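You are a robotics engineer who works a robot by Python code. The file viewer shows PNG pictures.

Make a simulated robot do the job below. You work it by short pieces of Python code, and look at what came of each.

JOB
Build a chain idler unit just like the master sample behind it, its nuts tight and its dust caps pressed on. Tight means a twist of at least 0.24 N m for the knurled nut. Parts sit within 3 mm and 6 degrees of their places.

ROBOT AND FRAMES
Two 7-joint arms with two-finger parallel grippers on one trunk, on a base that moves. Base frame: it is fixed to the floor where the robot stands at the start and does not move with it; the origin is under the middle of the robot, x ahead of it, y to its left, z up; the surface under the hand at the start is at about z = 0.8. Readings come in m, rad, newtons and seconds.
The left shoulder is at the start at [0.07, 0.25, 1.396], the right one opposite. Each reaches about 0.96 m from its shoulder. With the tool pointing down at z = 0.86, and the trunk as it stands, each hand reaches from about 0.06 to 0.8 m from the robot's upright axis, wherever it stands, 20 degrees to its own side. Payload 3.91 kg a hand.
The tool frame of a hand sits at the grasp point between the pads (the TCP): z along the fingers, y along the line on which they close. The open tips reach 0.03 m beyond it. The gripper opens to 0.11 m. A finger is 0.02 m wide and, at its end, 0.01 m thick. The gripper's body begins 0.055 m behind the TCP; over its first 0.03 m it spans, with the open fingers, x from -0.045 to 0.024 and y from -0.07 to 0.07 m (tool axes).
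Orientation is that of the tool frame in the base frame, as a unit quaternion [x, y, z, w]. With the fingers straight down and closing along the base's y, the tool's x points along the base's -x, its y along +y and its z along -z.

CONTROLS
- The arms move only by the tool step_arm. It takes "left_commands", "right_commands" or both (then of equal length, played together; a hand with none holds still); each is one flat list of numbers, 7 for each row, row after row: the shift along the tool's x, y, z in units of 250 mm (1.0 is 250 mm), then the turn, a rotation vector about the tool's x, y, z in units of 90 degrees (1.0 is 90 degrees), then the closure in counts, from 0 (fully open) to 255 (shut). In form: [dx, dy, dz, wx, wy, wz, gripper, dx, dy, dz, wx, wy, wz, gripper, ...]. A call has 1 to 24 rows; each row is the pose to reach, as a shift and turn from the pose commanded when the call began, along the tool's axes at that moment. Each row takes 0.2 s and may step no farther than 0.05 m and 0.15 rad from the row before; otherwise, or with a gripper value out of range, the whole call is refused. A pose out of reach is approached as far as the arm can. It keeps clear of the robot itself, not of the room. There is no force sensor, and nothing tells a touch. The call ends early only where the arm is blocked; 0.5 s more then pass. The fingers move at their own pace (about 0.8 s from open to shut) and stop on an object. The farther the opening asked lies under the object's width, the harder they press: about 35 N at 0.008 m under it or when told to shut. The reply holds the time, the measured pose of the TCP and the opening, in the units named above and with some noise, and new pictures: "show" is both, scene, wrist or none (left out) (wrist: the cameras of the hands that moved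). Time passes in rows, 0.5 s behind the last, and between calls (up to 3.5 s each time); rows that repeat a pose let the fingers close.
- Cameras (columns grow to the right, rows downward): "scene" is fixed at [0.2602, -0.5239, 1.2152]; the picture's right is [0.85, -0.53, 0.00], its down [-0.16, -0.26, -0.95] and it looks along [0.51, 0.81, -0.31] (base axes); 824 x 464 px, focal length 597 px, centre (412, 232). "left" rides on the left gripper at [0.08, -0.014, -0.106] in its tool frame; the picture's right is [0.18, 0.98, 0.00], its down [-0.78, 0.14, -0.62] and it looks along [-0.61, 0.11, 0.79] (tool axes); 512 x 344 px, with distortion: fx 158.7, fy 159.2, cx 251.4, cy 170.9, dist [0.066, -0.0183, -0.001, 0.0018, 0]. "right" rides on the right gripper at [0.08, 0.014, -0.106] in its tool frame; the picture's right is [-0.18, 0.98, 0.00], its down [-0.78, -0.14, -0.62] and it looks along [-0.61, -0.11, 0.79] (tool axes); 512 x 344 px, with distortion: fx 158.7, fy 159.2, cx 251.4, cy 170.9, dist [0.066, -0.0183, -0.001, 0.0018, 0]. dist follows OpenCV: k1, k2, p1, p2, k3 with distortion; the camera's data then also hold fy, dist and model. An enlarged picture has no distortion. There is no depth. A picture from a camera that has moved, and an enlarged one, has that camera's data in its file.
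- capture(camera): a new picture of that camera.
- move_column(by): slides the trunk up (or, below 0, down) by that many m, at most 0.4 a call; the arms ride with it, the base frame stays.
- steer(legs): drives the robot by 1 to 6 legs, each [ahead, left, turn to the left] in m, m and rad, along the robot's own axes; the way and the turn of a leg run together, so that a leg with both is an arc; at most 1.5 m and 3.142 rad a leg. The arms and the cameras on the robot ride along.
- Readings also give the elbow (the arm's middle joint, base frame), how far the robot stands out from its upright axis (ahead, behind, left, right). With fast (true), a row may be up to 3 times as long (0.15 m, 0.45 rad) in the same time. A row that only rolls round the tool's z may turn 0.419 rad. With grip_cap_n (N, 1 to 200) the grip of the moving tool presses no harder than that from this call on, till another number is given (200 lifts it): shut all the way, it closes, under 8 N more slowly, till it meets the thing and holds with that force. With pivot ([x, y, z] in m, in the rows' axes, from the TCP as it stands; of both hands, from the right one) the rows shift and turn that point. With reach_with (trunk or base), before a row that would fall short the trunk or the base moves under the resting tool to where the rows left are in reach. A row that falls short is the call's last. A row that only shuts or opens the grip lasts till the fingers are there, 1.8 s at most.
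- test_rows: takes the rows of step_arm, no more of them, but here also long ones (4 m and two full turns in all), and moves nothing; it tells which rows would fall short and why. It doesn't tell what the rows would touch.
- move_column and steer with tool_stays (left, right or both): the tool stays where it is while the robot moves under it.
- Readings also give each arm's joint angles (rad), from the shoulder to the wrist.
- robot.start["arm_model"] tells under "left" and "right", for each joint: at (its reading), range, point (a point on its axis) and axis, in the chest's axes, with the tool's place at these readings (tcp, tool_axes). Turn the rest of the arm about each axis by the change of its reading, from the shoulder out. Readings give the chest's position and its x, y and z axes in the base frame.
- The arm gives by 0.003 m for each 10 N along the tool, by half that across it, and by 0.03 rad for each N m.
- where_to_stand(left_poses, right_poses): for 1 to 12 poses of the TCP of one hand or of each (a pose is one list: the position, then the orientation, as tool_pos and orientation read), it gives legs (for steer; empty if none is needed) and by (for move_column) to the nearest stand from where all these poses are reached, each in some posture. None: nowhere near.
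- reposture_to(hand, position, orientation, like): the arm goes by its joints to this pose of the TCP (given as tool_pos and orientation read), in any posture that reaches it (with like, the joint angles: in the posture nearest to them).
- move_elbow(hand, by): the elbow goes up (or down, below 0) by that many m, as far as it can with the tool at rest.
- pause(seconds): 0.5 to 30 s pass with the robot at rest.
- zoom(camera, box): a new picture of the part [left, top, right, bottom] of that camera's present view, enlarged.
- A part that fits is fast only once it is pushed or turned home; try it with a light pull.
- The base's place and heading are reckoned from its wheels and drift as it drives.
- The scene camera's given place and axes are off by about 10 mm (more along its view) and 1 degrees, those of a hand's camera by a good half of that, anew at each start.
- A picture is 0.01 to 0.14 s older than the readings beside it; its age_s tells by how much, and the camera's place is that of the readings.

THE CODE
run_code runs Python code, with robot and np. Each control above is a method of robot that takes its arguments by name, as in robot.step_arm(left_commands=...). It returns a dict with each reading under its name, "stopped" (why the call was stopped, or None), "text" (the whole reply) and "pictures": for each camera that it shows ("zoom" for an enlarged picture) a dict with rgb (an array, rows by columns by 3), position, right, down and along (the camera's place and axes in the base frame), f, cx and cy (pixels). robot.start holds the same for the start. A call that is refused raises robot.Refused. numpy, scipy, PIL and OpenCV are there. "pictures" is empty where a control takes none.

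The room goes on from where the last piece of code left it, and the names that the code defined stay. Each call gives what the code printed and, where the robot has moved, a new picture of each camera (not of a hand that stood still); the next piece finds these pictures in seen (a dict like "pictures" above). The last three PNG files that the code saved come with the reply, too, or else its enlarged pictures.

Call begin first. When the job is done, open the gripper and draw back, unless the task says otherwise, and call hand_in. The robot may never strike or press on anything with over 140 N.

Request:
begin()

```text
The code runs in /workdir/runs/start0.
t: 0.0
left_tool_pos: [0.504, 0.4762, 1.1543]
left_orientation: [0.0, 1.0, 0.0, -0.002]
left_grip_width: 0.1101
left_joint angles: [0.415, 1.005, -0.171, 1.878, 1.133, -1.983, 0.382]
left_elbow: [0.1789, 0.5885, 1.2083]
right_tool_pos: [0.4937, -0.0823, 1.169]
right_orientation: [0.0, 1.0, -0.001, -0.002]
right_grip_width: 0.1098
right_joint angles: [1.689, 0.543, -1.801, 1.991, -1.548, 1.375, -1.705]
right_elbow: [0.4223, -0.438, 1.4348]
trunk travel left (down, up): [-0.831, 0.109]
robot x, y, heading: [0.0002, 0.0006, 0.0]
stands out: [0.558, 0.29, 0.671, 0.512]
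chest position: [0.0052, 0.0025, 1.3949]
chest axes: [[1.0, 0.0, -0.0035], [0.0, 1.0, -0.0011], [0.0035, 0.0011, 1.0]]
at 0 s; pictures: scene, right, left
```

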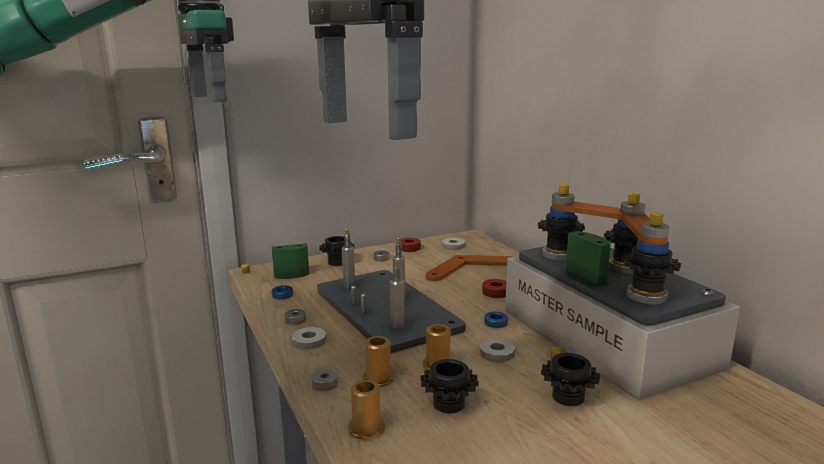

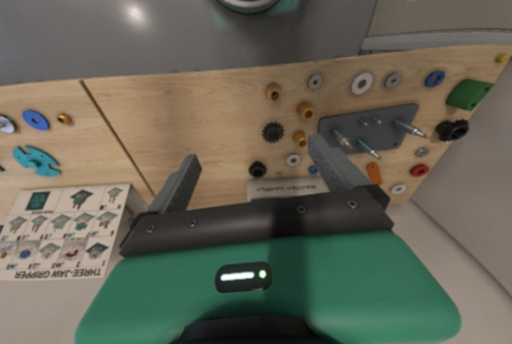

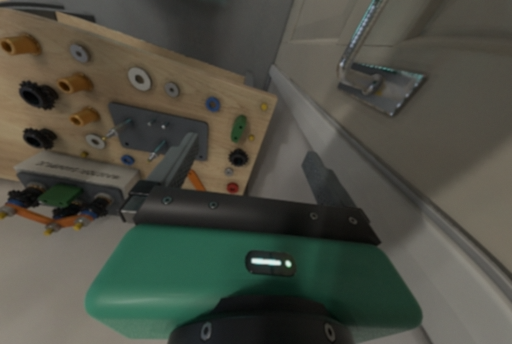

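```python
from PIL import Image
import cv2, json
print(robot.start.keys())
print({k:v for k,v in robot.start.items() if k not in ('pictures','text')})
for c,p in robot.start['pictures'].items():
    print(c,{k:v for k,v in p.items() if k!='rgb'})
r=robot.zoom(camera='scene',box=[500,170,700,320])
print({k:v for k,v in r['pictures']['zoom'].items() if k!='rgb'}, r['pictures']['zoom']['rgb'].shape)
r2=robot.zoom(camera='scene',box=[225,210,525,360])
r3=robot.zoom(camera='scene',box=[290,290,620,450])
```

```text
dict_keys(['stopped', 'text', 't', 'left_tool_pos', 'left_orientation', 'left_grip_width', 'left_joint angles', 'left_elbow', 'right_tool_pos', 'right_orientation', 'right_grip_width', 'right_joint angles', 'right_elbow', 'trunk travel left (down, up)', 'robot x, y, heading', 'stands out', 'chest position', 'chest axes', 'pictures', 'arm_model'])
{'stopped': None, 't': 0.0, 'left_tool_pos': [0.504, 0.4762, 1.1543], 'left_orientation': [0.0, 1.0, 0.0, -0.002], 'left_grip_width': 0.1101, 'left_joint angles': [0.415, 1.005, -0.171, 1.878, 1.133, -1.983, 0.382], 'left_elbow': [0.1789, 0.5885, 1.2083], 'right_tool_pos': [0.4937, -0.0823, 1.169], 'right_orientation': [0.0, 1.0, -0.001, -0.002], 'right_grip_width': 0.1098, 'right_joint angles': [1.689, 0.543, -1.801, 1.991, -1.548, 1.375, -1.705], 'right_elbow': [0.4223, -0.438, 1.4348], 'trunk travel left (down, up)': [-0.831, 0.109], 'robot x, y, heading': [0.0002, 0.0006, 0.0], 'stands out': [0.558, 0.29, 0.671, 0.512], 'chest position': [0.0052, 0.0025, 1.3949], 'chest axes': [[1.0, 0.0, -0.0035], [0.0, 1.0, -0.0011], [0.0035, 0.0011, 1.0]], 'arm_model': {'left': {'at': [0.41486, 1.00548, -0.17104, 1.8778, 1.13324, -1.982, 0.3824], 'range': [[-1.15192, 2.96706], [-0.40143, 2.56563], [-2.56563, 2.56563], [0.03491, 2.51327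], [-2.86234, 2.86234], [-2.00713, 2.00713], [-3.00197, 3.00197]], 'point': [[0.0651, 0.1728, 0.0008], [0.0651, 0.2484, 0.0008], [0.0912, 0.3498, -0.0578], [0.1714, 0.5846, -0.1892], [0.2817, 0.5596, -0.1491], [0.4951, 0.4734, -0.0474], [0.4954, 0.4735, -0.1024]], 'axis': [[0.0, -1.0, -0.0011], [0.9137, -0.0005, 0.4063], [-0.2177, -0.8449, 0.4886], [0.1826, -0.527, -0.83], [-0.8482, 0.3426, -0.404], [-0.3731, -0.9278, -0.0035], [-0.0057, -0.0014, 1.0]], 'slides': [False, False, False, False, False, False, False], 'tcp': [0.4962, 0.4737, -0.2374], 'tool_axes': [[-1.0, 0.0, -0.0057], [0.0, 1.0, 0.0014], [0.0057, 0.0014, -1.0]]}, 'right': {'at': [1.68983, 0.5421, -1.80118, 1.99177, -1.54828, 1.37497, -1.70588], 'range': [[-1.15192, 2.96706], [-0.40143, 2.56563], [-2.56563, 2.56563], [0.03491, 2.51327], [-2.86234, 2.86234], [-2.00713, 2.00713], [-3.00197, 3.00197]], 'point': [[0.0651, -0.176, 0.0004], [0.0651, -0.2516, 0.0003], [0.1671, -0.3135, 0.0128], [0.4157, -0.4413, 0.0387], [0.4513, -0.3288, 0.0164], [0.4848, -0.0842, -0.032], [0.4851, -0.0841, -0.087]], 'axis': [[0.0, -1.0, -0.0011], [0.1223, 0.0011, -0.9925], [0.8502, -0.5161, 0.1042], [-0.0021, 0.1946, 0.9809], [0.1331, 0.9722, -0.1926], [-0.9909, 0.1345, -0.0057], [0.006, 0.0013, -1.0]], 'slides': [False, False, False, False, False, False, False], 'tcp': [0.4859, -0.0839, -0.222], 'tool_axes': [[-1.0, -0.0001, -0.006], [-0.0001, 1.0, 0.0013], [0.006, 0.0013, -1.0]]}}}
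scene {'position': array([ 0.2602, -0.5239,  1.2152]), 'right': array([ 0.8475, -0.5308,  0.    ]), 'down': array([-0.1621, -0.2589, -0.9522]), 'along': array([ 0.5054,  0.807 , -0.3055]), 'f': 596.6, 'cx': 412.0, 'cy': 232.0, 'age_s': 0.047}
right {'position': array([ 0.4154, -0.0667,  1.277 ]), 'right': array([1.774e-01, 9.841e-01, 1.000e-04]), 'down': array([ 0.7763, -0.14  ,  0.6146]), 'along': array([ 0.6049, -0.1089, -0.7887]), 'f': 158.7, 'cx': 251.4, 'cy': 170.9, 'fy': 159.2, 'dist': array([ 0.066 , -0.0183, -0.001 ,  0.0018,  0.    ]), 'model': 'radial', 'age_s': 0.048}
left {'position': array([0.4234, 0.4614, 1.2598]), 'right': array([-1.789e-01,  9.839e-01,  6.000e-04]), 'down': array([0.7764, 0.1408, 0.6143]), 'along': array([ 0.6043,  0.1104, -0.7891]), 'f': 158.7, 'cx': 251.4, 'cy': 170.9, 'fy': 159.2, 'dist': array([ 0.066 , -0.0183, -0.001 ,  0.0018,  0.    ]), 'model': 'radial', 'age_s': 0.032}
{'position': array([ 0.2602, -0.5239,  1.2152]), 'right': array([ 0.8475, -0.5308,  0.    ]), 'down': array([-0.1621, -0.2589, -0.9522]), 'along': array([ 0.5054,  0.807 , -0.3055]), 'f': 1845.6, 'cx': -169.5, 'cy': 191.8, 'age_s': 0.047} (464, 824, 3)
at 0 s; pictures: 002_zoom.png, 003_zoom.png, 004_zoom.png
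```

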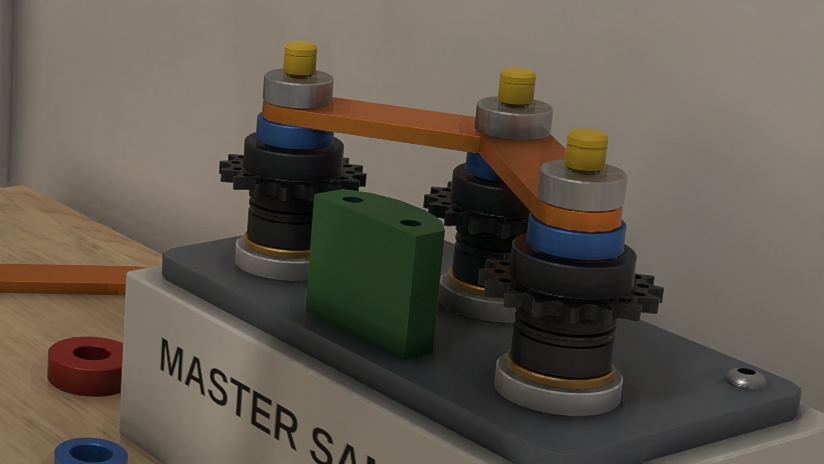

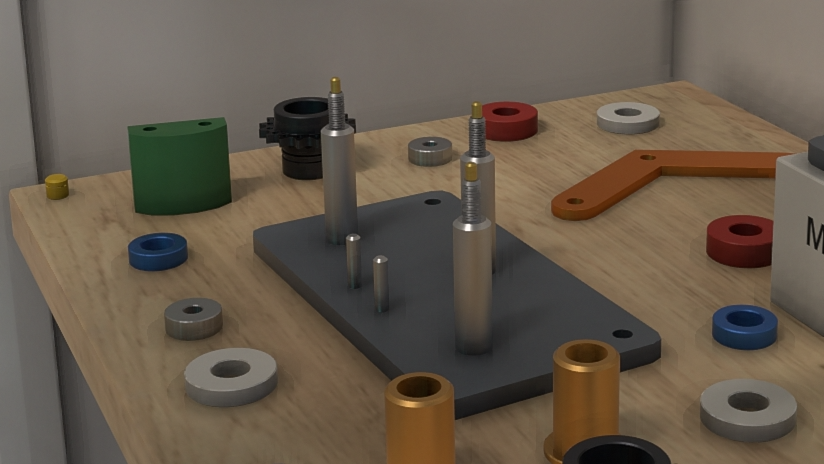

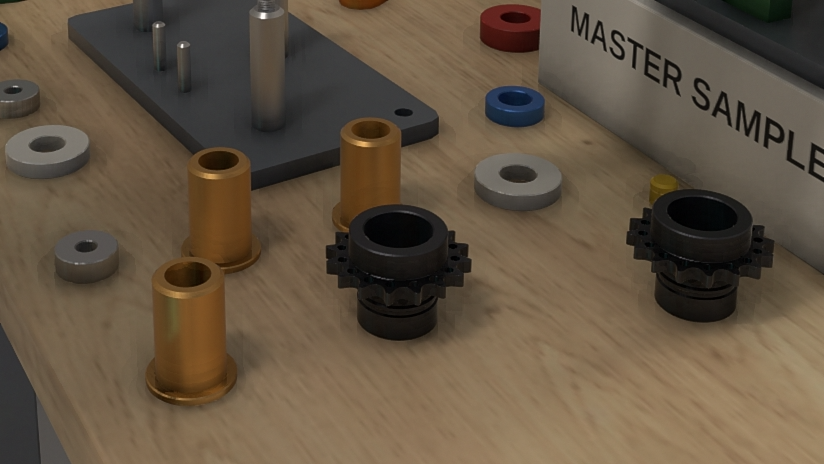

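```python
r=robot.zoom(camera='scene',box=[520,180,640,270])
r2=robot.zoom(camera='scene',box=[580,185,700,275])
r3=robot.zoom(camera='scene',box=[600,225,730,315])
```

```text
at 0 s; pictures: 005_zoom.png, 006_zoom.png, 007_zoom.png
```

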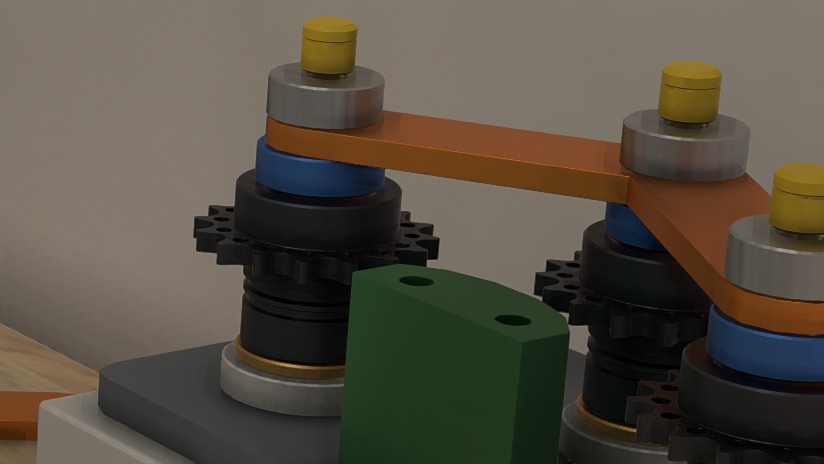

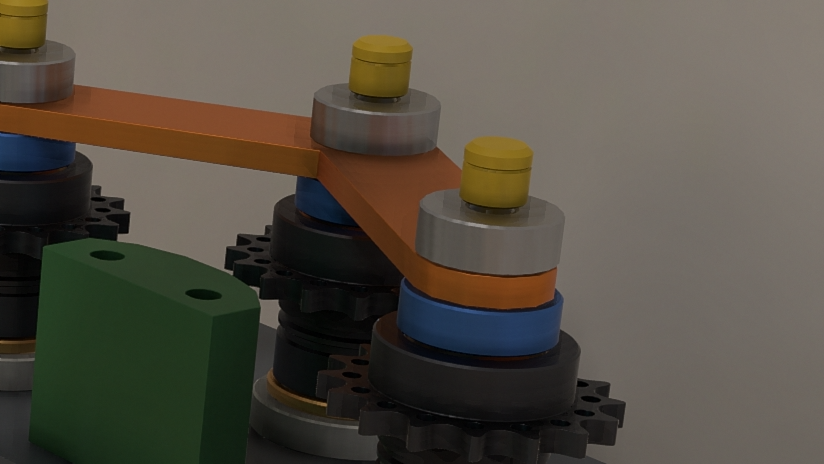

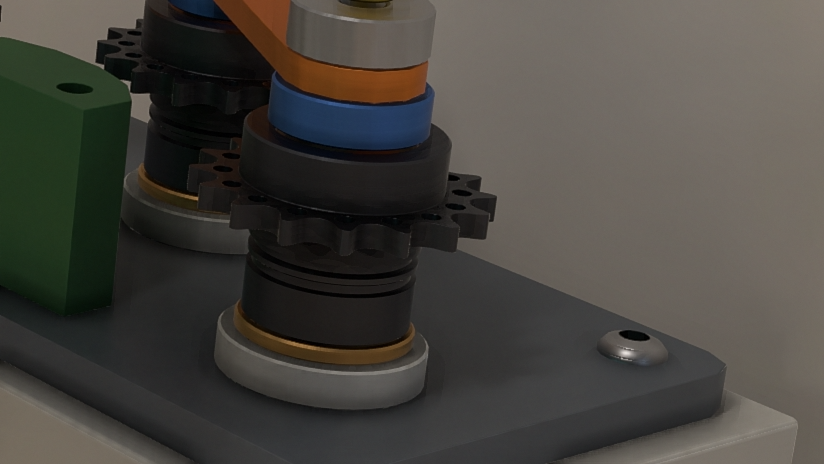

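```python
r=robot.zoom(camera='right',box=[240,40,512,220])
r2=robot.zoom(camera='left',box=[0,20,290,240])
r3=robot.zoom(camera='right',box=[0,80,200,290])
```

```text
at 0 s; pictures: 008_zoom.png, 009_zoom.png, 010_zoom.png
```

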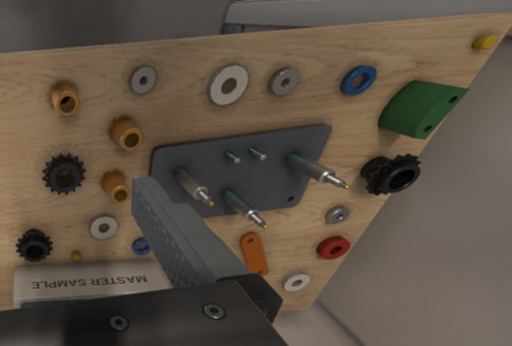

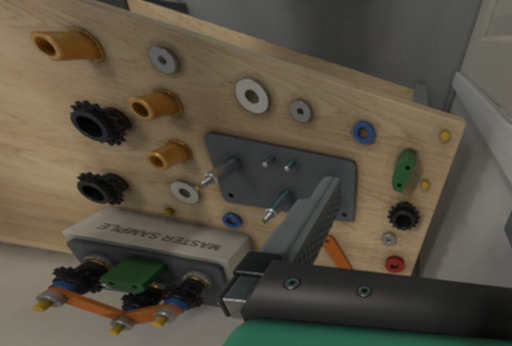

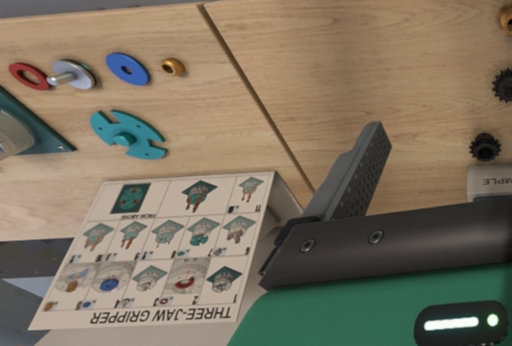

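```python
from scipy.spatial.transform import Rotation as Rot
np.set_printoptions(precision=4,suppress=True,linewidth=160)
def ray(p,u,v):
    if 'dist' in p and p.get('dist') is not None and np.any(p['dist']):
        K=np.array([[p['f'],0,p['cx']],[0,p['fy'],p['cy']],[0,0,1]])
        xy=cv2.undistortPoints(np.array([[[u,v]]],float),K,np.array(p['dist']))[0,0]
    else:
        xy=np.array([(u-p['cx'])/p['f'],(v-p['cy'])/p.get('fy',p['f'])])
    d=np.array(p['along'])+xy[0]*np.array(p['right'])+xy[1]*np.array(p['down'])
    return np.array(p['position']),d/np.linalg.norm(d)
def onz(p,u,v,z):
    o,d=ray(p,u,v); return o+d*(z-o[2])/d[2]
def tri(rays):
    A=np.zeros((3,3));b=np.zeros(3)
    for o,d in rays:
        M=np.eye(3)-np.outer(d,d);A+=M;b+=M@o
    x=np.linalg.solve(A,b)
    return x,[np.linalg.norm(np.cross(x-o,d)) for o,d in rays]
S=robot.start['pictures']
sc=S['scene']
for n,(u,v) in dict(post1=(398,326),post2=(349,289),post3=(400,298),capA=(245,270),green=(291,276),spr3=(338,262),nut3=(381,257),red1=(409,246),wash3=(453,245),strapA=(434,275),red2=(496,290),blue2=(496,321),wash2=(497,352),capC=(556,356),spr2=(568,398),spr1=(449,405),bush1=(366,429),bush2=(378,379),bush3=(438,364),nut1=(324,382),wash1=(309,339),nut2=(295,318),blue1=(282,294),boxFL=(507,314),boxFR=(638,398),boxBR=(731,369),tabcorner=(229,270),tabcorner2=(474,231)).items():
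    print(n,onz(sc,u,v,0.8))
print(tri([ray(sc,245,268),ray(S['right'],502,59),ray(S['left'],263,106)]))
print(tri([ray(sc,324,376),ray(S['right'],316,81),ray(S['left'],79,52)]))
print(tri([ray(sc,309,334),ray(S['right'],362,83),ray(S['left'],139,78)]))
```

```text
post1 [0.6795 0.1858 0.8   ]
post2 [0.6795 0.354  0.8   ]
post3 [0.7356 0.2735 0.8   ]
capA [0.5526 0.541  0.8   ]
green [0.6155 0.4657 0.8   ]
spr3 [0.7209 0.4863 0.8   ]
nut3 [0.8066 0.4663 0.8   ]
red1 [0.8901 0.4938 0.8   ]
wash3 [0.973  0.4495 0.8   ]
strapA [0.8428 0.3293 0.8   ]
red2 [0.8954 0.2136 0.8   ]
blue2 [0.8173 0.1196 0.8   ]
wash2 [0.756  0.0436 0.8   ]
capC [ 0.818  -0.0084  0.8   ]
spr2 [ 0.7565 -0.09    0.8   ]
spr1 [ 0.625  -0.0249  0.8   ]
bush1 [ 0.5191 -0.0132  0.8   ]
bush2 [0.5809 0.0707 0.8   ]
bush3 [0.6676 0.0605 0.8   ]
nut1 [0.519  0.1011 0.8   ]
wash1 [0.5479 0.219  0.8   ]
nut2 [0.5564 0.2955 0.8   ]
blue1 [0.5722 0.3957 0.8   ]
boxFL [0.8483 0.1297 0.8   ]
boxFR [ 0.8289 -0.1353  0.8   ]
boxBR [ 0.99   -0.1566  0.8   ]
tabcorner [0.5268 0.5571 0.8   ]
tabcorner2 [1.0714 0.5039 0.8   ]
(array([0.5486, 0.5132, 0.8087]), [np.float64(0.00622743319845421), np.float64(0.009180884857240378), np.float64(0.004518457427613353)])
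(array([0.5154, 0.0874, 0.8111]), [np.float64(0.00537173006658724), np.float64(0.007188120070655594), np.float64(0.005420836490015941)])
(array([0.5432, 0.2022, 0.81  ]), [np.float64(0.006311161266384034), np.float64(0.008061025041341185), np.float64(0.005829245607693682)])
at 0 s; pictures: none, as the robot has not moved
```

```python
print('handle pivot',tri([ray(sc,158,155),ray(S['left'],380,83)]))
print('handle elbow',tri([ray(sc,125,158),ray(S['left'],345,70)]))
q=[0,1,0,0]
L=[[0.97,0.43,0.81]+q,[0.52,-0.02,0.84]+q,[0.755,-0.10,0.84]+q,[0.55,0.51,0.81]+q,[0.68,0.18,0.97]+q,[0.97,0.43,0.97]+q]
print(robot.where_to_stand(left_poses=L)['text'])
print(robot.where_to_stand(right_poses=L)['text'])
Image.fromarray(S['right']['rgb']).resize((1536,1032),Image.BICUBIC).save('a.png')
Image.fromarray(S['left']['rgb']).resize((1536,1032),Image.BICUBIC).save('b.png')
```

```text
handle pivot (array([0.438 , 0.6348, 1.017 ]), [np.float64(0.002034315911693401), np.float64(0.0020343159116935528)])
handle elbow (array([0.4046, 0.5822, 1.0246]), [np.float64(0.025179054604919832), np.float64(0.025179054604919832)])
legs: [[0.225, 0.15, 0.0], [0.0, 0.0, -0.524]]
by: -0.2
legs: [[0.15, 0.3, 0.0], [0.0, 0.0, 1.047]]
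by: -0.2
at 0 s; pictures: scene, a.png, b.png
```

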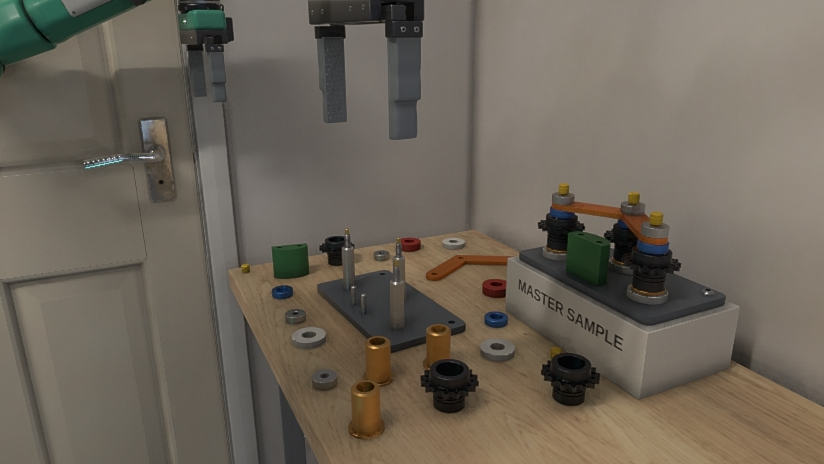

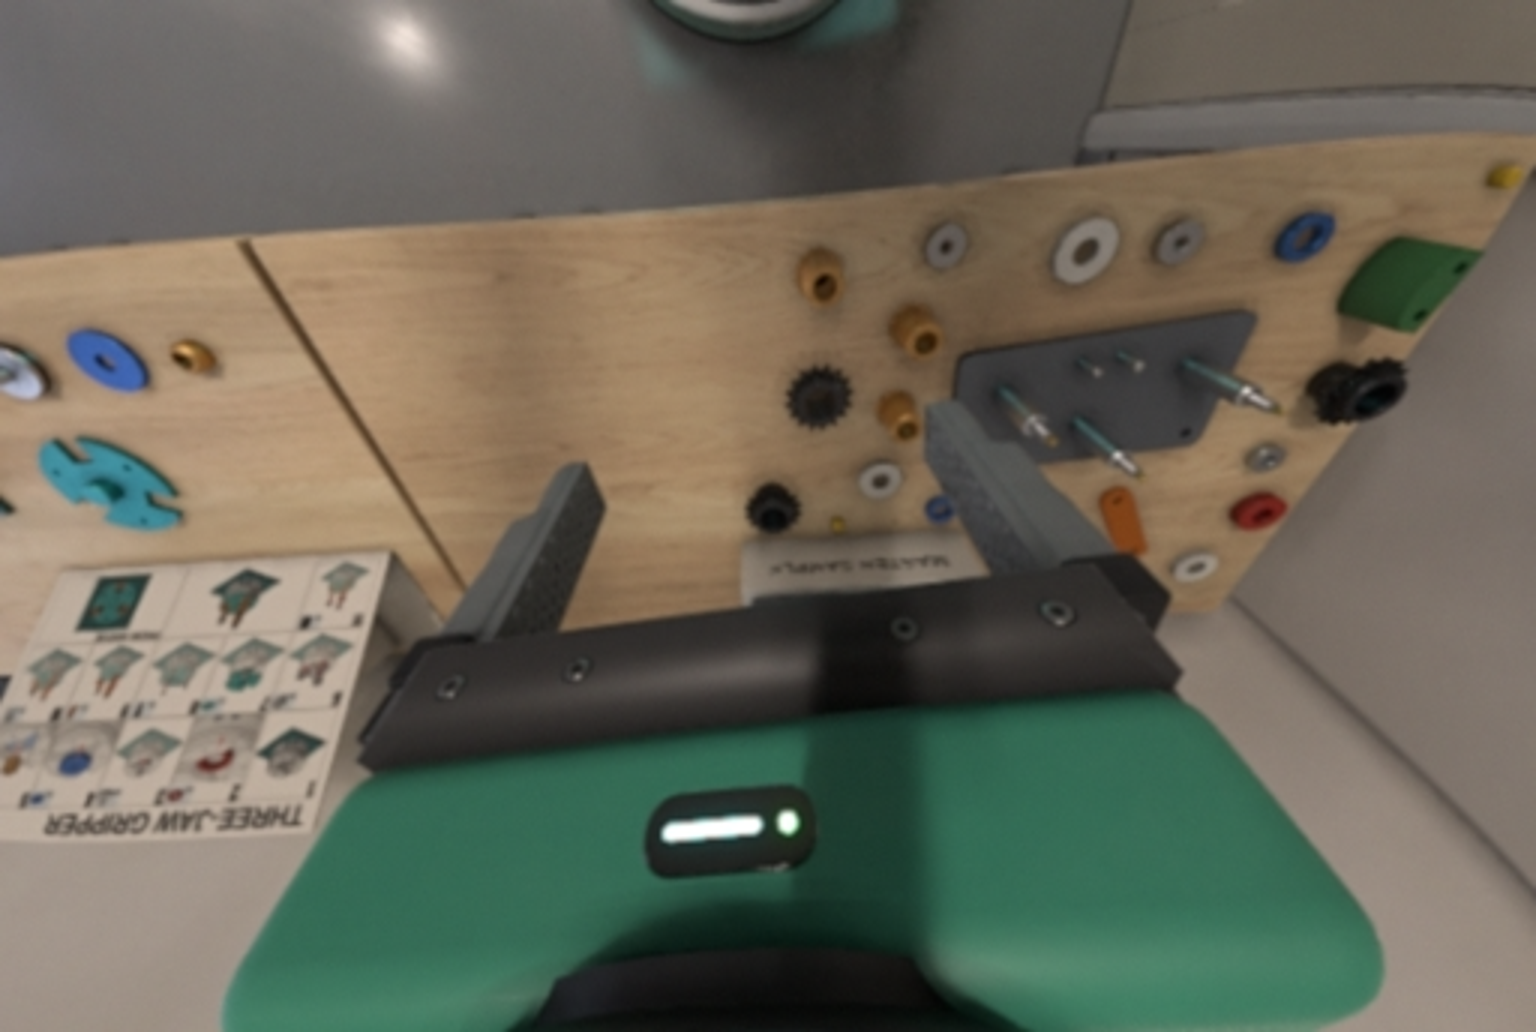

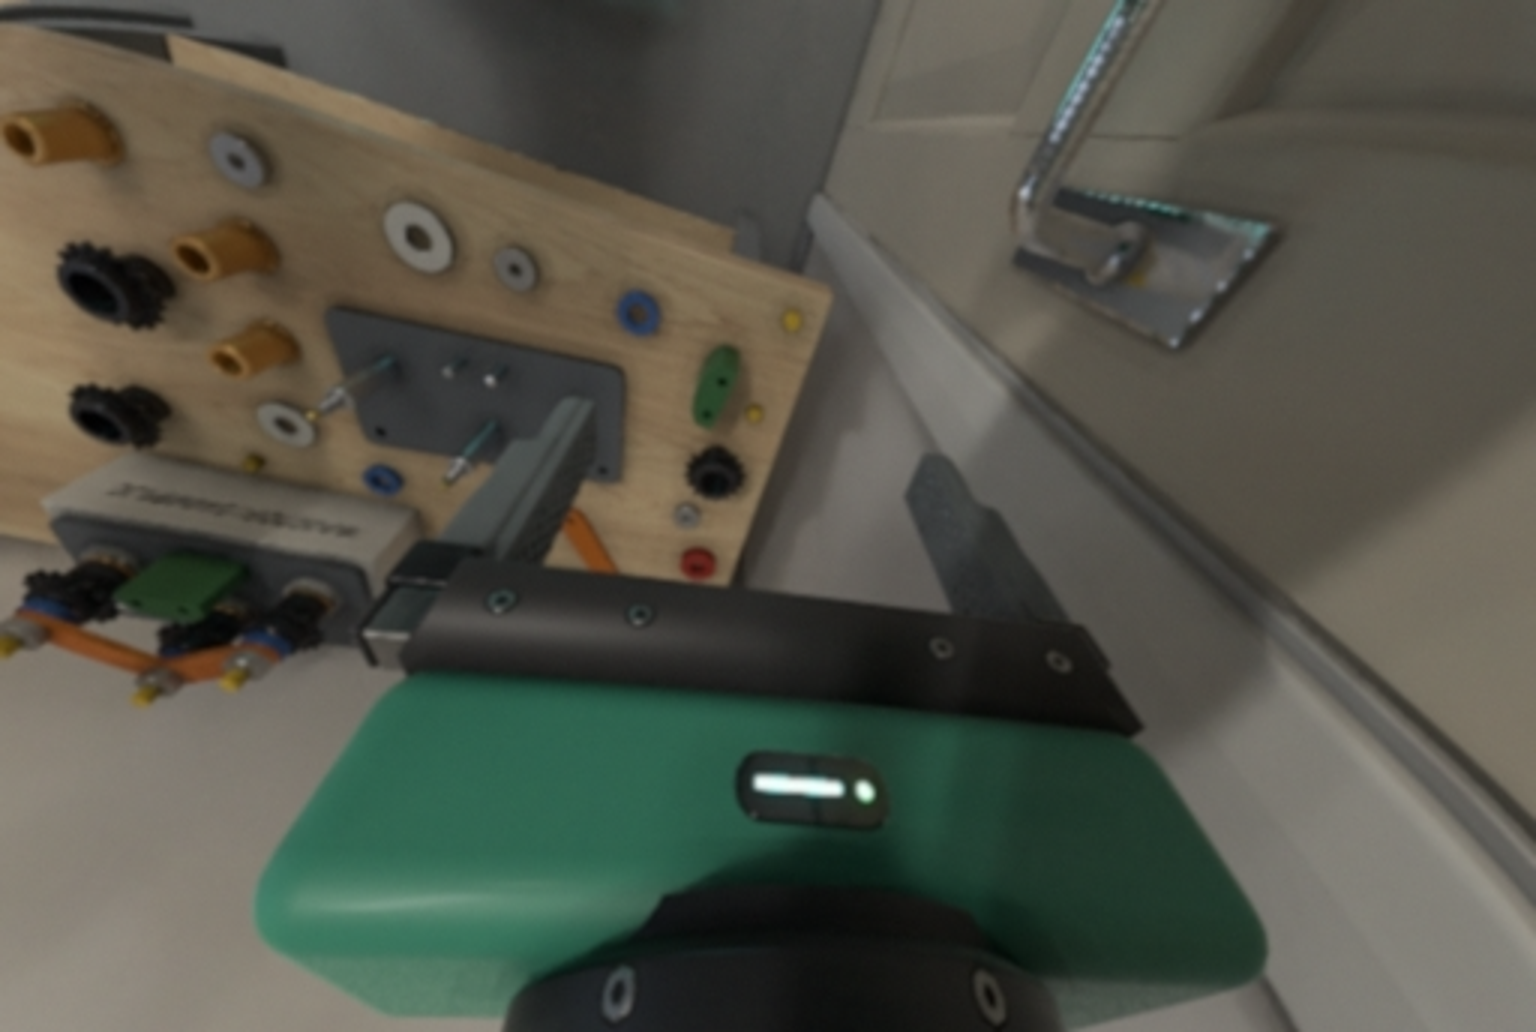

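```python
import time
R_=S['right'];L_=S['left']
for u,v in [(1100,105),(1130,2)]: print('door floor R',onz(R_,u/3,v/3,0))
for u,v in [(825,190),(878,2)]: print('door floor L',onz(L_,u/3,v/3,0))
for u,v in [(245,240),(600,212),(940,183),(1300,148)]: print('edge R',onz(R_,u/3,v/3,0.8))
for u,v in [(20,28),(400,143),(830,290),(740,580)]: print('edge L',onz(L_,u/3,v/3,0.8))
for u,v in [(660,0),(740,40),(835,0)]: print('base',onz(R_,u/3,v/3,0.1),onz(R_,u/3,v/3,0.3))
print('plate',tri([ray(sc,173,199),ray(L_,1180/3,345/3)]),tri([ray(sc,166,118),ray(L_,1275/3,230/3)]))
t0=time.time()
rs=[robot.pause(seconds=0.5) for i in range(6)]
print(time.time()-t0)
for r in rs: print(r['t'],r['left_tool_pos'],r['left_orientation'],r['left_grip_width'],r['right_tool_pos'],r['right_orientation'],r['chest position'],r['chest axes'][2])
t0=time.time();r=robot.capture(camera='left');print(time.time()-t0,r['text'],r.keys())
```

```text
door floor R [0.5142 0.6087 0.    ]
door floor R [0.3758 0.6234 0.    ]
door floor L [0.4958 0.6299 0.    ]
door floor L [0.2208 0.6476 0.    ]
edge R [ 0.4172 -0.507   0.8   ]
edge R [ 0.4455 -0.2035  0.8   ]
edge R [0.4768 0.0744 0.8   ]
edge R [0.5085 0.3404 0.8   ]
edge L [ 0.457  -0.0411  0.8   ]
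edge L [0.4822 0.2047 0.8   ]
edge L [0.5179 0.5471 0.8   ]
edge L [0.8939 0.5274 0.8   ]
base [ 0.2318 -0.194   0.1   ] [ 0.263  -0.1724  0.3   ]
base [ 0.3001 -0.072   0.1   ] [ 0.3197 -0.0711  0.3   ]
base [0.2839 0.0919 0.1   ] [0.3063 0.065  0.3   ]
plate (array([0.4888, 0.7954, 0.8927]), [np.float64(0.005415473612953348), np.float64(0.005415473612953225)]) (array([0.4394, 0.6131, 1.0884]), [np.float64(0.018461527223297514), np.float64(0.01846152722329737)])
1.4188544750213623
0.5 [0.5036, 0.4771, 1.1524] [0.0, 1.0, -0.001, -0.002] 0.1101 [0.4939, -0.0828, 1.1693] [0.0, 1.0, -0.001, -0.002] [0.0052, 0.0025, 1.3949] [0.0035, 0.0011, 1.0]
1.0 [0.5036, 0.4772, 1.1523] [0.0, 1.0, -0.001, -0.002] 0.1101 [0.494, -0.0828, 1.1693] [0.0, 1.0, -0.001, -0.002] [0.0052, 0.0025, 1.3949] [0.0035, 0.0011, 1.0]
1.5 [0.5037, 0.4771, 1.1523] [0.0, 1.0, -0.001, -0.002] 0.1101 [0.494, -0.0828, 1.1693] [0.0, 1.0, -0.001, -0.002] [0.0052, 0.0025, 1.3949] [0.0035, 0.0011, 1.0]
2.0 [0.5037, 0.4771, 1.1523] [0.0, 1.0, -0.001, -0.002] 0.1101 [0.4939, -0.0828, 1.1692] [0.0, 1.0, -0.001, -0.002] [0.0052, 0.0025, 1.3949] [0.0035, 0.0011, 1.0]
2.5 [0.5037, 0.4771, 1.1523] [0.0, 1.0, -0.001, -0.002] 0.1101 [0.4939, -0.0828, 1.1692] [0.0, 1.0, -0.001, -0.002] [0.0052, 0.0025, 1.3949] [0.0035, 0.0011, 1.0]
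3.1 [0.5037, 0.4771, 1.1523] [0.0, 1.0, -0.001, -0.002] 0.1101 [0.4939, -0.0828, 1.1693] [0.0, 1.0, -0.001, -0.002] [0.0052, 0.0025, 1.3949] [0.0035, 0.0011, 1.0]
0.5837874412536621 taken dict_keys(['stopped', 'text', 'taken', 'pictures'])
at 3 s; pictures: scene
```

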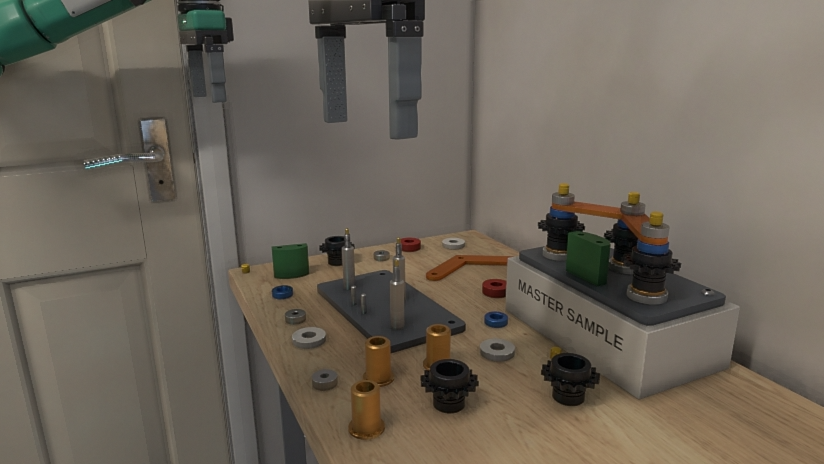

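```python
from scipy.optimize import least_squares
AM=robot.start['arm_model']
def fk(h,q):
    m=AM[h];Rm=np.eye(3);t=np.zeros(3);pts=[]
    for i in range(7):
        p=np.array(m['point'][i]);a=np.array(m['axis'][i]);a=a/np.linalg.norm(a)
        pts.append(Rm@p+t)
        Ri=Rot.from_rotvec(a*(q[i]-m['at'][i])).as_matrix()
        t=Rm@(p-Ri@p)+t;Rm=Rm@Ri
    T=np.array(m['tool_axes']).T
    U,_,Vt=np.linalg.svd(T);T=U@Vt
    return Rm@np.array(m['tcp'])+t,Rm@T,np.array(pts)
def Rdown(yaw,tilt=0):
    return Rot.from_euler('z',yaw,degrees=True).as_matrix()@Rot.from_euler('y',-tilt,degrees=True).as_matrix()@np.diag([-1.,1,-1])
def ikall(h,pos,Rt,stand,zc,n=24):
    Rb=Rot.from_euler('z',stand[2]).as_matrix();tb=np.array([stand[0],stand[1],zc])
    pc=Rb.T@(np.array(pos)-tb);Rc=Rb.T@Rt
    rg=np.array(AM[h]['range']);out=[]
    rs=np.random.RandomState(0)
    for k in range(n):
        q0=rg[:,0]+(rg[:,1]-rg[:,0])*(0.1+0.8*rs.rand(7))
        def f(q):
            p,R,_=fk(h,q);return np.r_[p-pc,0.3*Rot.from_matrix(R@Rc.T).as_rotvec()]
        s=least_squares(f,q0,bounds=(rg[:,0]+0.03,rg[:,1]-0.03),max_nfev=40)
        if s.cost<1e-7:
            out.append((s.x,Rb@fk(h,s.x)[2][3]+tb))
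    return out
print(fk('left',AM['left']['at'])[:2])
t0=time.time()
for q,e in ikall('left',[0.68,0.25,0.9],Rdown(0),(0.15,0,-0.4),1.3): print(q.round(2),e)
print(time.time()-t0)
```

```text
(array([ 0.4962,  0.4737, -0.2374]), array([[-1.    , -0.    ,  0.0057],
       [ 0.    ,  1.    ,  0.0014],
       [-0.0057,  0.0014, -1.    ]]))
[ 0.03  1.28 -0.46  2.06  1.1  -1.35  1.01] [0.4751 0.5457 1.1785]
[ 0.45 -0.37  0.98  2.06  2.51  1.96  2.38] [0.4205 0.0168 0.9651]
[ 1.84 -0.06  2.53  2.06  1.79  0.62  1.57] [0.6601 0.0396 1.3943]
[ 1.84 -0.07  2.53  2.06  1.79  0.62  1.57] [0.6597 0.038  1.3932]
[ 1.62 -0.31  2.26  2.06 -1.26 -0.96 -1.44] [ 0.621  -0.0449  1.3064]
[-0.13  0.56  0.2   2.06  0.62 -1.96  0.51] [0.3707 0.41   0.9637]
[ 1.59 -0.33  2.23  2.06 -1.25 -0.99 -1.42] [ 0.6164 -0.0506  1.2969]
[ 1.55 -0.35  2.19  2.06  1.91  1.04  1.74] [ 0.6098 -0.0579  1.2837]
[ 1.26  1.42 -1.86  2.06 -1.92  1.08 -2.  ] [0.5287 0.5355 1.2713]
[-0.13  0.56  0.2   2.06  0.62 -1.96  0.51] [0.3707 0.4101 0.9637]
1.662724256515503
at 3 s; pictures: none, as the robot has not moved
```

```python
def rep(r):
    print('t',r.get('t'),'stopped',r['stopped'])
    for k in ['left_tool_pos','left_orientation','left_grip_width','left_joint angles','left_elbow','right_tool_pos','right_elbow','robot x, y, heading','stands out','chest position']:
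        if k in r: print(' ',k,r[k])
r=robot.steer(legs=[[0,-0.12,0]]);rep(r)
r=robot.steer(legs=[[0,0,-0.58]]);rep(r)
```

```text
t 4.7 stopped None
  left_tool_pos [0.5057, 0.3541, 1.1551]
  left_orientation [0.001, 1.0, 0.0, -0.001]
  left_grip_width 0.1101
  left_joint angles [0.417, 1.005, -0.173, 1.878, 1.134, -1.983, 0.382]
  left_elbow [0.1786, 0.4654, 1.2059]
  right_tool_pos [0.4941, -0.2029, 1.1684]
  right_elbow [0.4191, -0.5592, 1.4352]
  robot x, y, heading [0.002, -0.1205, -0.006]
  stands out [0.558, 0.29, 0.669, 0.515]
  chest position [0.0045, -0.1189, 1.3953]
t 6.9 stopped None
  left_tool_pos [0.6837, -0.002, 1.1541]
  left_orientation [0.291, 0.957, -0.001, -0.002]
  left_grip_width 0.1101
  left_joint angles [0.417, 1.005, -0.173, 1.878, 1.134, -1.984, 0.384]
  left_elbow [0.4723, 0.2695, 1.2065]
  right_tool_pos [0.3645, -0.4597, 1.17]
  right_elbow [0.1054, -0.7168, 1.4356]
  robot x, y, heading [0.0012, -0.1169, -0.588]
  stands out [0.558, 0.29, 0.671, 0.512]
  chest position [0.005, -0.1186, 1.3953]
at 7 s; pictures: scene, right, left
```

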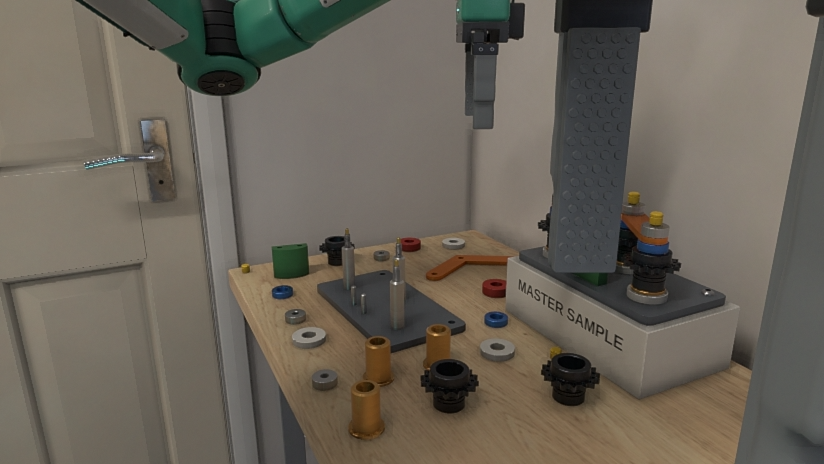

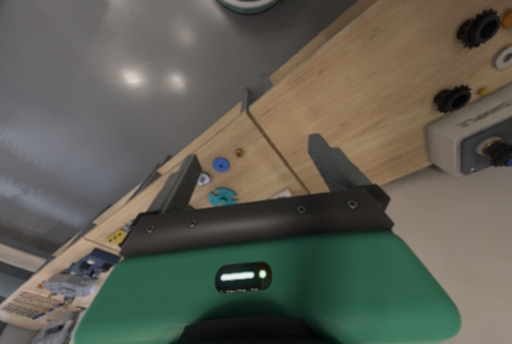

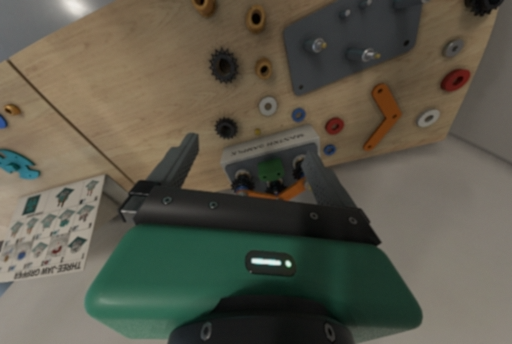

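```python
r=robot.steer(legs=[[0.065,0.135,0]]);rep(r)
r=robot.pause(seconds=1.0);rep(r)
ST={'last':r}
CMD={};GRIP={'left':0,'right':0}
def meas(h,r=None):
    r=r or ST['last']
    return np.array(r[h+'_tool_pos']),Rot.from_quat(r[h+'_orientation']).as_matrix()
def sync(h): CMD[h]=meas(h)
sync('left');sync('right')
def mkrows(P0,R0,poses,grips):
    rows=[]
    for (p,R),g in zip(poses,grips):
        rows+=list(R0.T@(p-P0)/0.25)+list(Rot.from_matrix(R0.T@R).as_rotvec()/(np.pi/2))+[float(g)]
    return [float(x) for x in rows]
def interp(P0,R0,P1,R1,step,astep,nmin=1):
    rv=Rot.from_matrix(R0.T@R1).as_rotvec()
    n=max(nmin,int(np.ceil(np.linalg.norm(P1-P0)/step-1e-9)),int(np.ceil(np.linalg.norm(rv)/astep-1e-9)))
    return [(P0+(P1-P0)*(i+1)/n,R0@Rot.from_rotvec(rv*(i+1)/n).as_matrix()) for i in range(n)]
def play(h,poses,grips,**kw):
    for i in range(0,len(poses),24):
        ps=poses[i:i+24];gs=grips[i:i+24]
        r=robot.step_arm(**{h+'_commands':mkrows(*CMD[h],ps,gs)},**kw)
        ST['last']=r;CMD[h]=ps[-1];GRIP[h]=gs[-1]
        if r['stopped']:
            print('STOPPED',r['stopped'],r['text']);sync(h)
            raise RuntimeError('stopped')
    return r
def move(h,P=None,R=None,g=None,step=0.035,astep=0.12,nmin=1,hold=0,**kw):
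    P=CMD[h][0] if P is None else np.array(P,float);R=CMD[h][1] if R is None else R
    g=GRIP[h] if g is None else g
    ps=interp(*CMD[h],P,R,step,astep,nmin);ps+=[ps[-1]]*hold
    return play(h,ps,[g]*len(ps),**kw)
def test(h,P,R):
    ps=interp(*CMD[h],np.array(P,float),R,0.04,0.14)
    if len(ps)>24: ps=[ps[int(i)] for i in np.linspace(0,len(ps)-1,24)]
    return robot.test_rows(**{h+'_commands':mkrows(*CMD[h],ps,[GRIP[h]]*len(ps))})['text']
def st(h='left'):
    r=ST['last'];p,R=meas(h)
    print(h,'t',r['t'],'pos',p,'err mm',((p-CMD[h][0])*1000).round(1),'rot err',Rot.from_matrix(R@CMD[h][1].T).as_rotvec().round(3),'w',r[h+'_grip_width'],'q',r[h+'_joint angles'],'elb',r[h+'_elbow'],'chest z',r['chest position'][2])
print(test('left',[0.70,0.25,1.15],Rdown(-5)))
print(test('right',[0.15,-0.65,1.2],CMD['right'][1]))
```

```text
t 8.8 stopped None
  left_tool_pos [0.813, 0.0717, 1.1532]
  left_orientation [0.291, 0.957, -0.001, -0.001]
  left_grip_width 0.1101
  left_joint angles [0.417, 1.004, -0.173, 1.88, 1.134, -1.984, 0.386]
  left_elbow [0.6047, 0.3452, 1.2047]
  right_tool_pos [0.4946, -0.3853, 1.1693]
  right_elbow [0.233, -0.6405, 1.4348]
  robot x, y, heading [0.1278, -0.0427, -0.588]
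  stands out [0.558, 0.29, 0.671, 0.512]
  chest position [0.1352, -0.043, 1.3951]
t 9.8 stopped None
  left_tool_pos [0.8129, 0.0714, 1.1531]
  left_orientation [0.291, 0.957, -0.001, -0.001]
  left_grip_width 0.1101
  left_joint angles [0.417, 1.004, -0.173, 1.878, 1.134, -1.984, 0.384]
  left_elbow [0.6047, 0.3452, 1.2047]
  right_tool_pos [0.4945, -0.3856, 1.1692]
  right_elbow [0.233, -0.6405, 1.4348]
  robot x, y, heading [0.1276, -0.0429, -0.588]
  stands out [0.558, 0.29, 0.671, 0.512]
  chest position [0.1347, -0.0434, 1.3951]
every row is in reach
every row is in reach
at 10 s; pictures: scene, right, left
```

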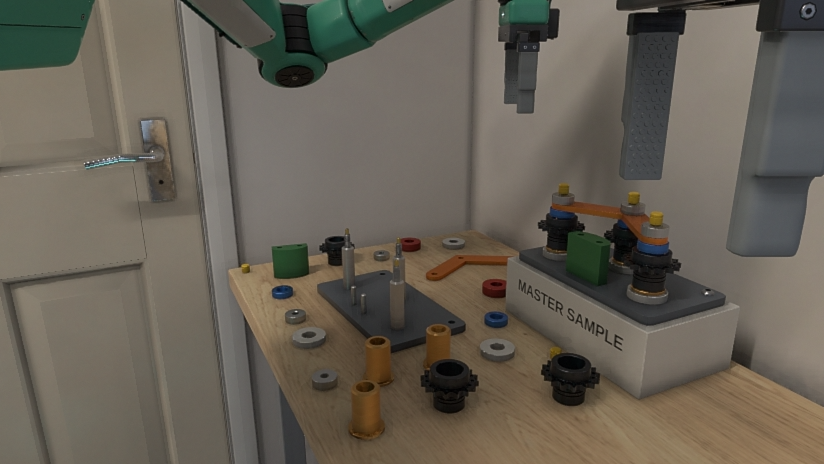

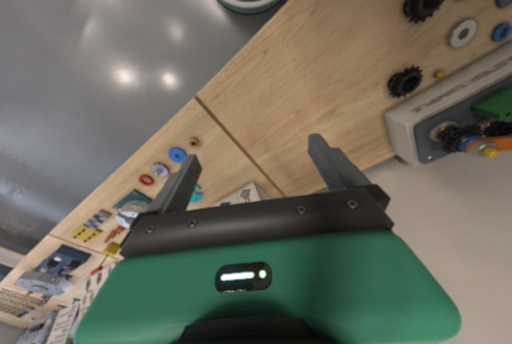

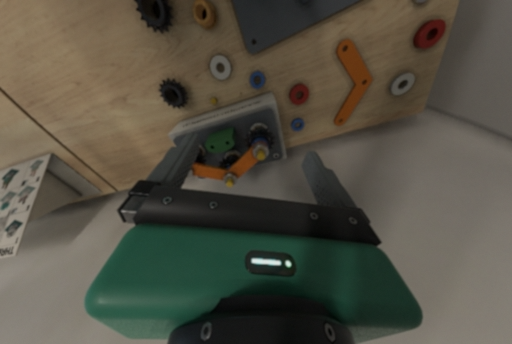

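```python
move('right',[0.45,-0.66,1.25]);st('right')
r=robot.move_elbow(hand='left',by=0.1);ST['last']=r;print(r['stopped']);st()
move('left',[0.77,0.15,1.10],Rdown(-20));st()
move('left',[0.72,0.22,1.05],Rdown(-5));st()
print(ST['last']['stands out'])
```

```text
right t 12.6 pos [ 0.4472 -0.6603  1.2519] err mm [-2.8 -0.3  1.9] rot err [0. 0. 0.] w 0.1098 q [1.81, 0.951, -1.772, 1.686, -1.436, 1.55, -2.423] elb [0.0738, -0.6833, 1.4506] chest z 1.3944
None
left t 13.8 pos [0.8127 0.0697 1.1539] err mm [-0.2 -1.7  0.8] rot err [ 0.004  0.001 -0.   ] w 0.1101 q [0.663, 1.258, -0.623, 1.876, 1.353, -1.703, 0.482] elb [0.6126, 0.3834, 1.2992] chest z 1.3972
left t 15.6 pos [0.7687 0.149  1.1035] err mm [-1.3 -1.   3.5] rot err [ 0.002  0.002 -0.003] w 0.1101 q [0.375, 1.569, -0.658, 1.997, 1.449, -1.314, 0.681] elb [0.5636, 0.4473, 1.3921] chest z 1.3972
left t 16.7 pos [0.7189 0.2203 1.0556] err mm [-1.1  0.3  5.6] rot err [0.    0.004 0.003] w 0.1101 q [0.295, 1.794, -0.922, 2.072, 1.464, -0.927, 0.908] elb [0.5365, 0.4588, 1.4695] chest z 1.3964
[0.664, 0.29, 0.716, 0.641]
at 17 s; pictures: scene, right, left
```

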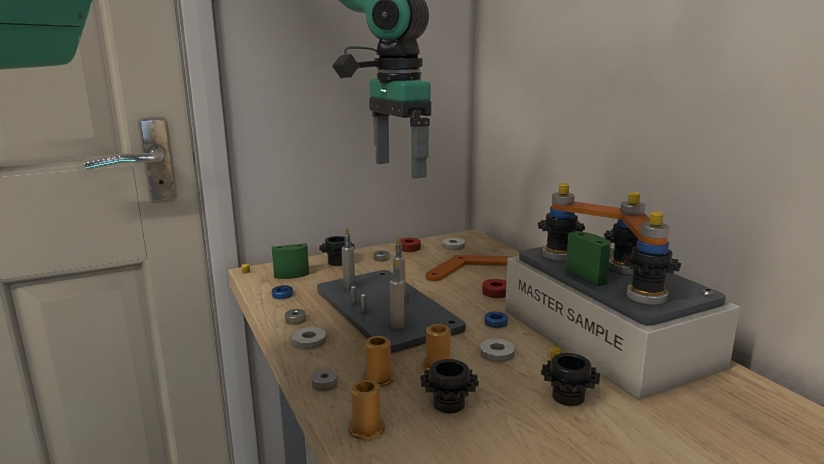

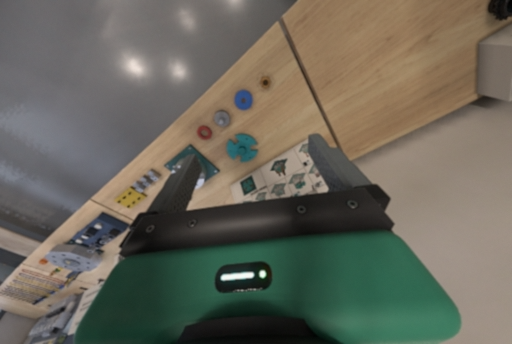

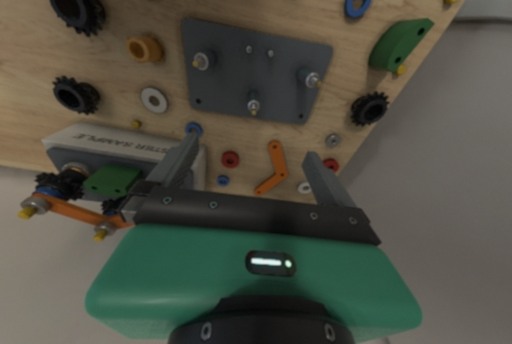

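```python
for i in range(3):
    ST['last']=robot.pause(seconds=0.5);st()
r=robot.move_column(by=-0.13,tool_stays='both');ST['last']=r;print(r['stopped']);st();st('right')
ST['last']=robot.pause(seconds=1);st()
sync('left');sync('right')
for P in ([0.96,0.42,0.83],[0.97,0.2,0.83],[0.52,-0.02,0.85],[0.55,0.51,0.83],[0.52,0.09,0.83],[0.75,-0.1,0.85]):
    print(P,test('left',P,Rdown(-5)))
```

```text
left t 17.2 pos [0.7182 0.2202 1.0566] err mm [-1.8  0.2  6.6] rot err [0.    0.004 0.003] w 0.1101 q [0.297, 1.796, -0.922, 2.073, 1.464, -0.929, 0.908] elb [0.5365, 0.4588, 1.4695] chest z 1.3964
left t 17.7 pos [0.7183 0.22   1.0565] err mm [-1.7  0.   6.5] rot err [0.002 0.004 0.003] w 0.1101 q [0.297, 1.796, -0.922, 2.073, 1.464, -0.93, 0.908] elb [0.5365, 0.4588, 1.4695] chest z 1.3964
left t 18.2 pos [0.7183 0.22   1.0565] err mm [-1.7  0.   6.5] rot err [0.002 0.004 0.003] w 0.1101 q [0.297, 1.794, -0.922, 2.073, 1.464, -0.93, 0.908] elb [0.5365, 0.4588, 1.4695] chest z 1.3964
None
left t 20.6 pos [0.7187 0.2201 1.0568] err mm [-1.3  0.1  6.8] rot err [0.002 0.004 0.003] w 0.1101 q [0.433, 2.007, -0.801, 2.154, 1.747, -1.093, 0.785] elb [0.4896, 0.4619, 1.4155] chest z 1.2666
right t 20.6 pos [ 0.4492 -0.66    1.2517] err mm [-0.8  0.   1.7] rot err [0. 0. 0.] w 0.1098 q [1.979, 0.901, -1.7, 1.583, -1.316, 1.759, -2.452] elb [0.0819, -0.6739, 1.369] chest z 1.2666
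left t 21.6 pos [0.7186 0.2201 1.0561] err mm [-1.4  0.1  6.1] rot err [0.002 0.004 0.003] w 0.1101 q [0.433, 2.005, -0.803, 2.154, 1.745, -1.091, 0.785] elb [0.4889, 0.4608, 1.4124] chest z 1.2666
[0.96, 0.42, 0.83] every row is in reach
[0.97, 0.2, 0.83] every row is in reach
[0.52, -0.02, 0.85] every row is in reach
[0.55, 0.51, 0.83] every row is in reach
[0.52, 0.09, 0.83] every row is in reach
[0.75, -0.1, 0.85] every row is in reach
at 22 s; pictures: scene
```

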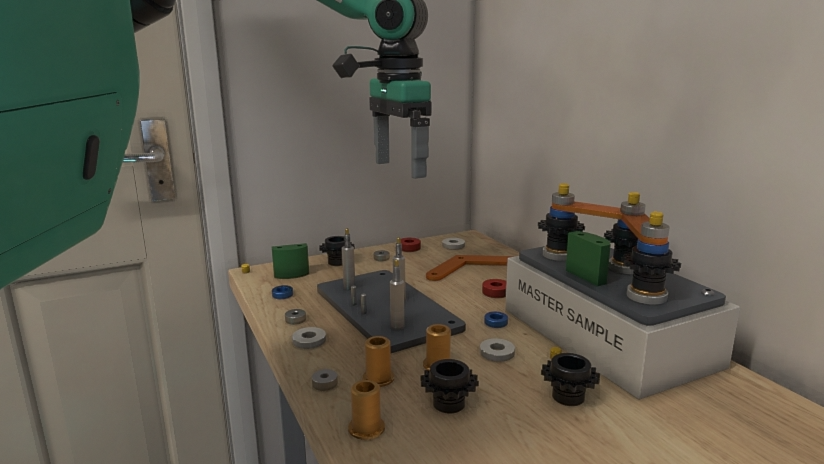

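```python
def goto(h,P=None,R=None,g=None,tol=0.0004,atol=0.004,it=4,step=0.035,astep=0.12,verbose=False,**kw):
    p,Rm=meas(h)
    P=p if P is None else np.array(P,float);R=CMD[h][1] if R is None else R
    for k in range(it):
        sync(h)
        move(h,P,R,g,step=step,astep=astep,hold=1,**kw)
        p,Rm=meas(h);e=p-P;ea=Rot.from_matrix(Rm@R.T).as_rotvec()
        if verbose: print('  it',k,(e*1000).round(1),ea.round(3))
        if np.linalg.norm(e)<tol and np.linalg.norm(ea)<atol: break
    return e
goto('left',[0.70,0.24,1.0],Rdown(-5),verbose=True);st()
r=robot.zoom(camera='left',box=[170,40,340,154])
p=r['pictures']['zoom'];print({k:v for k,v in p.items() if k!='rgb'},p['rgb'].shape)
r=robot.capture(camera='left');p=r['pictures']['left'];print({k:v for k,v in p.items() if k!='rgb'},p['rgb'].shape)
r=robot.zoom(camera='left',box=[0,0,256,172])
p=r['pictures']['zoom'];print({k:v for k,v in p.items() if k!='rgb'},p['rgb'].shape)
r=robot.zoom(camera='left',box=[215,110,300,167])
p=r['pictures']['zoom'];print({k:v for k,v in p.items() if k!='rgb'},p['rgb'].shape)
```

```text
it 0 [ 0.9  2.3 -3.2] [-0.002 -0.002 -0.009]
  it 1 [-1.3 -0.6  2. ] [-0.002  0.     0.001]
  it 2 [ 0.  -0.3 -1.9] [-0.002  0.     0.001]
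  it 3 [-0.3 -1.1  1.1] [ 0.004 -0.006  0.003]
left t 24.5 pos [0.6997 0.2389 1.0011] err mm [-0.3 -1.1  1.1] rot err [ 0.004 -0.006  0.003] w 0.1101 q [0.396, 1.998, -0.951, 2.176, 1.627, -0.932, 0.817] elb [0.4919, 0.4615, 1.4103] chest z 1.2666
{'position': array([0.6179, 0.2326, 1.1069]), 'right': array([-0.0944,  0.9955,  0.0047]), 'down': array([0.7812, 0.0712, 0.6202]), 'along': array([ 0.6171,  0.0623, -0.7844]), 'f': 486.6, 'cx': 246.1, 'cy': 390.9, 'age_s': 0.028} (346, 512, 3)
{'position': array([0.6179, 0.2326, 1.1069]), 'right': array([-0.0944,  0.9955,  0.0047]), 'down': array([0.7812, 0.0712, 0.6202]), 'along': array([ 0.6171,  0.0623, -0.7844]), 'f': 158.7, 'cx': 251.4, 'cy': 170.9, 'fy': 159.2, 'dist': array([ 0.066 , -0.0183, -0.001 ,  0.0018,  0.    ]), 'model': 'radial', 'age_s': 0.028} (344, 512, 3)
{'position': array([0.6179, 0.2326, 1.1069]), 'right': array([-0.0944,  0.9955,  0.0047]), 'down': array([0.7812, 0.0712, 0.6202]), 'along': array([ 0.6171,  0.0623, -0.7844]), 'f': 310.5, 'cx': 503.0, 'cy': 340.4, 'age_s': 0.028} (346, 512, 3)
{'position': array([0.6179, 0.2326, 1.1069]), 'right': array([-0.0944,  0.9955,  0.0047]), 'down': array([0.7812, 0.0712, 0.6202]), 'along': array([ 0.6171,  0.0623, -0.7844]), 'f': 961.7, 'cx': 219.8, 'cy': 366.5, 'age_s': 0.028} (346, 512, 3)
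at 25 s; pictures: scene, left, 051_zoom.png, 053_zoom.png, 054_zoom.png
```

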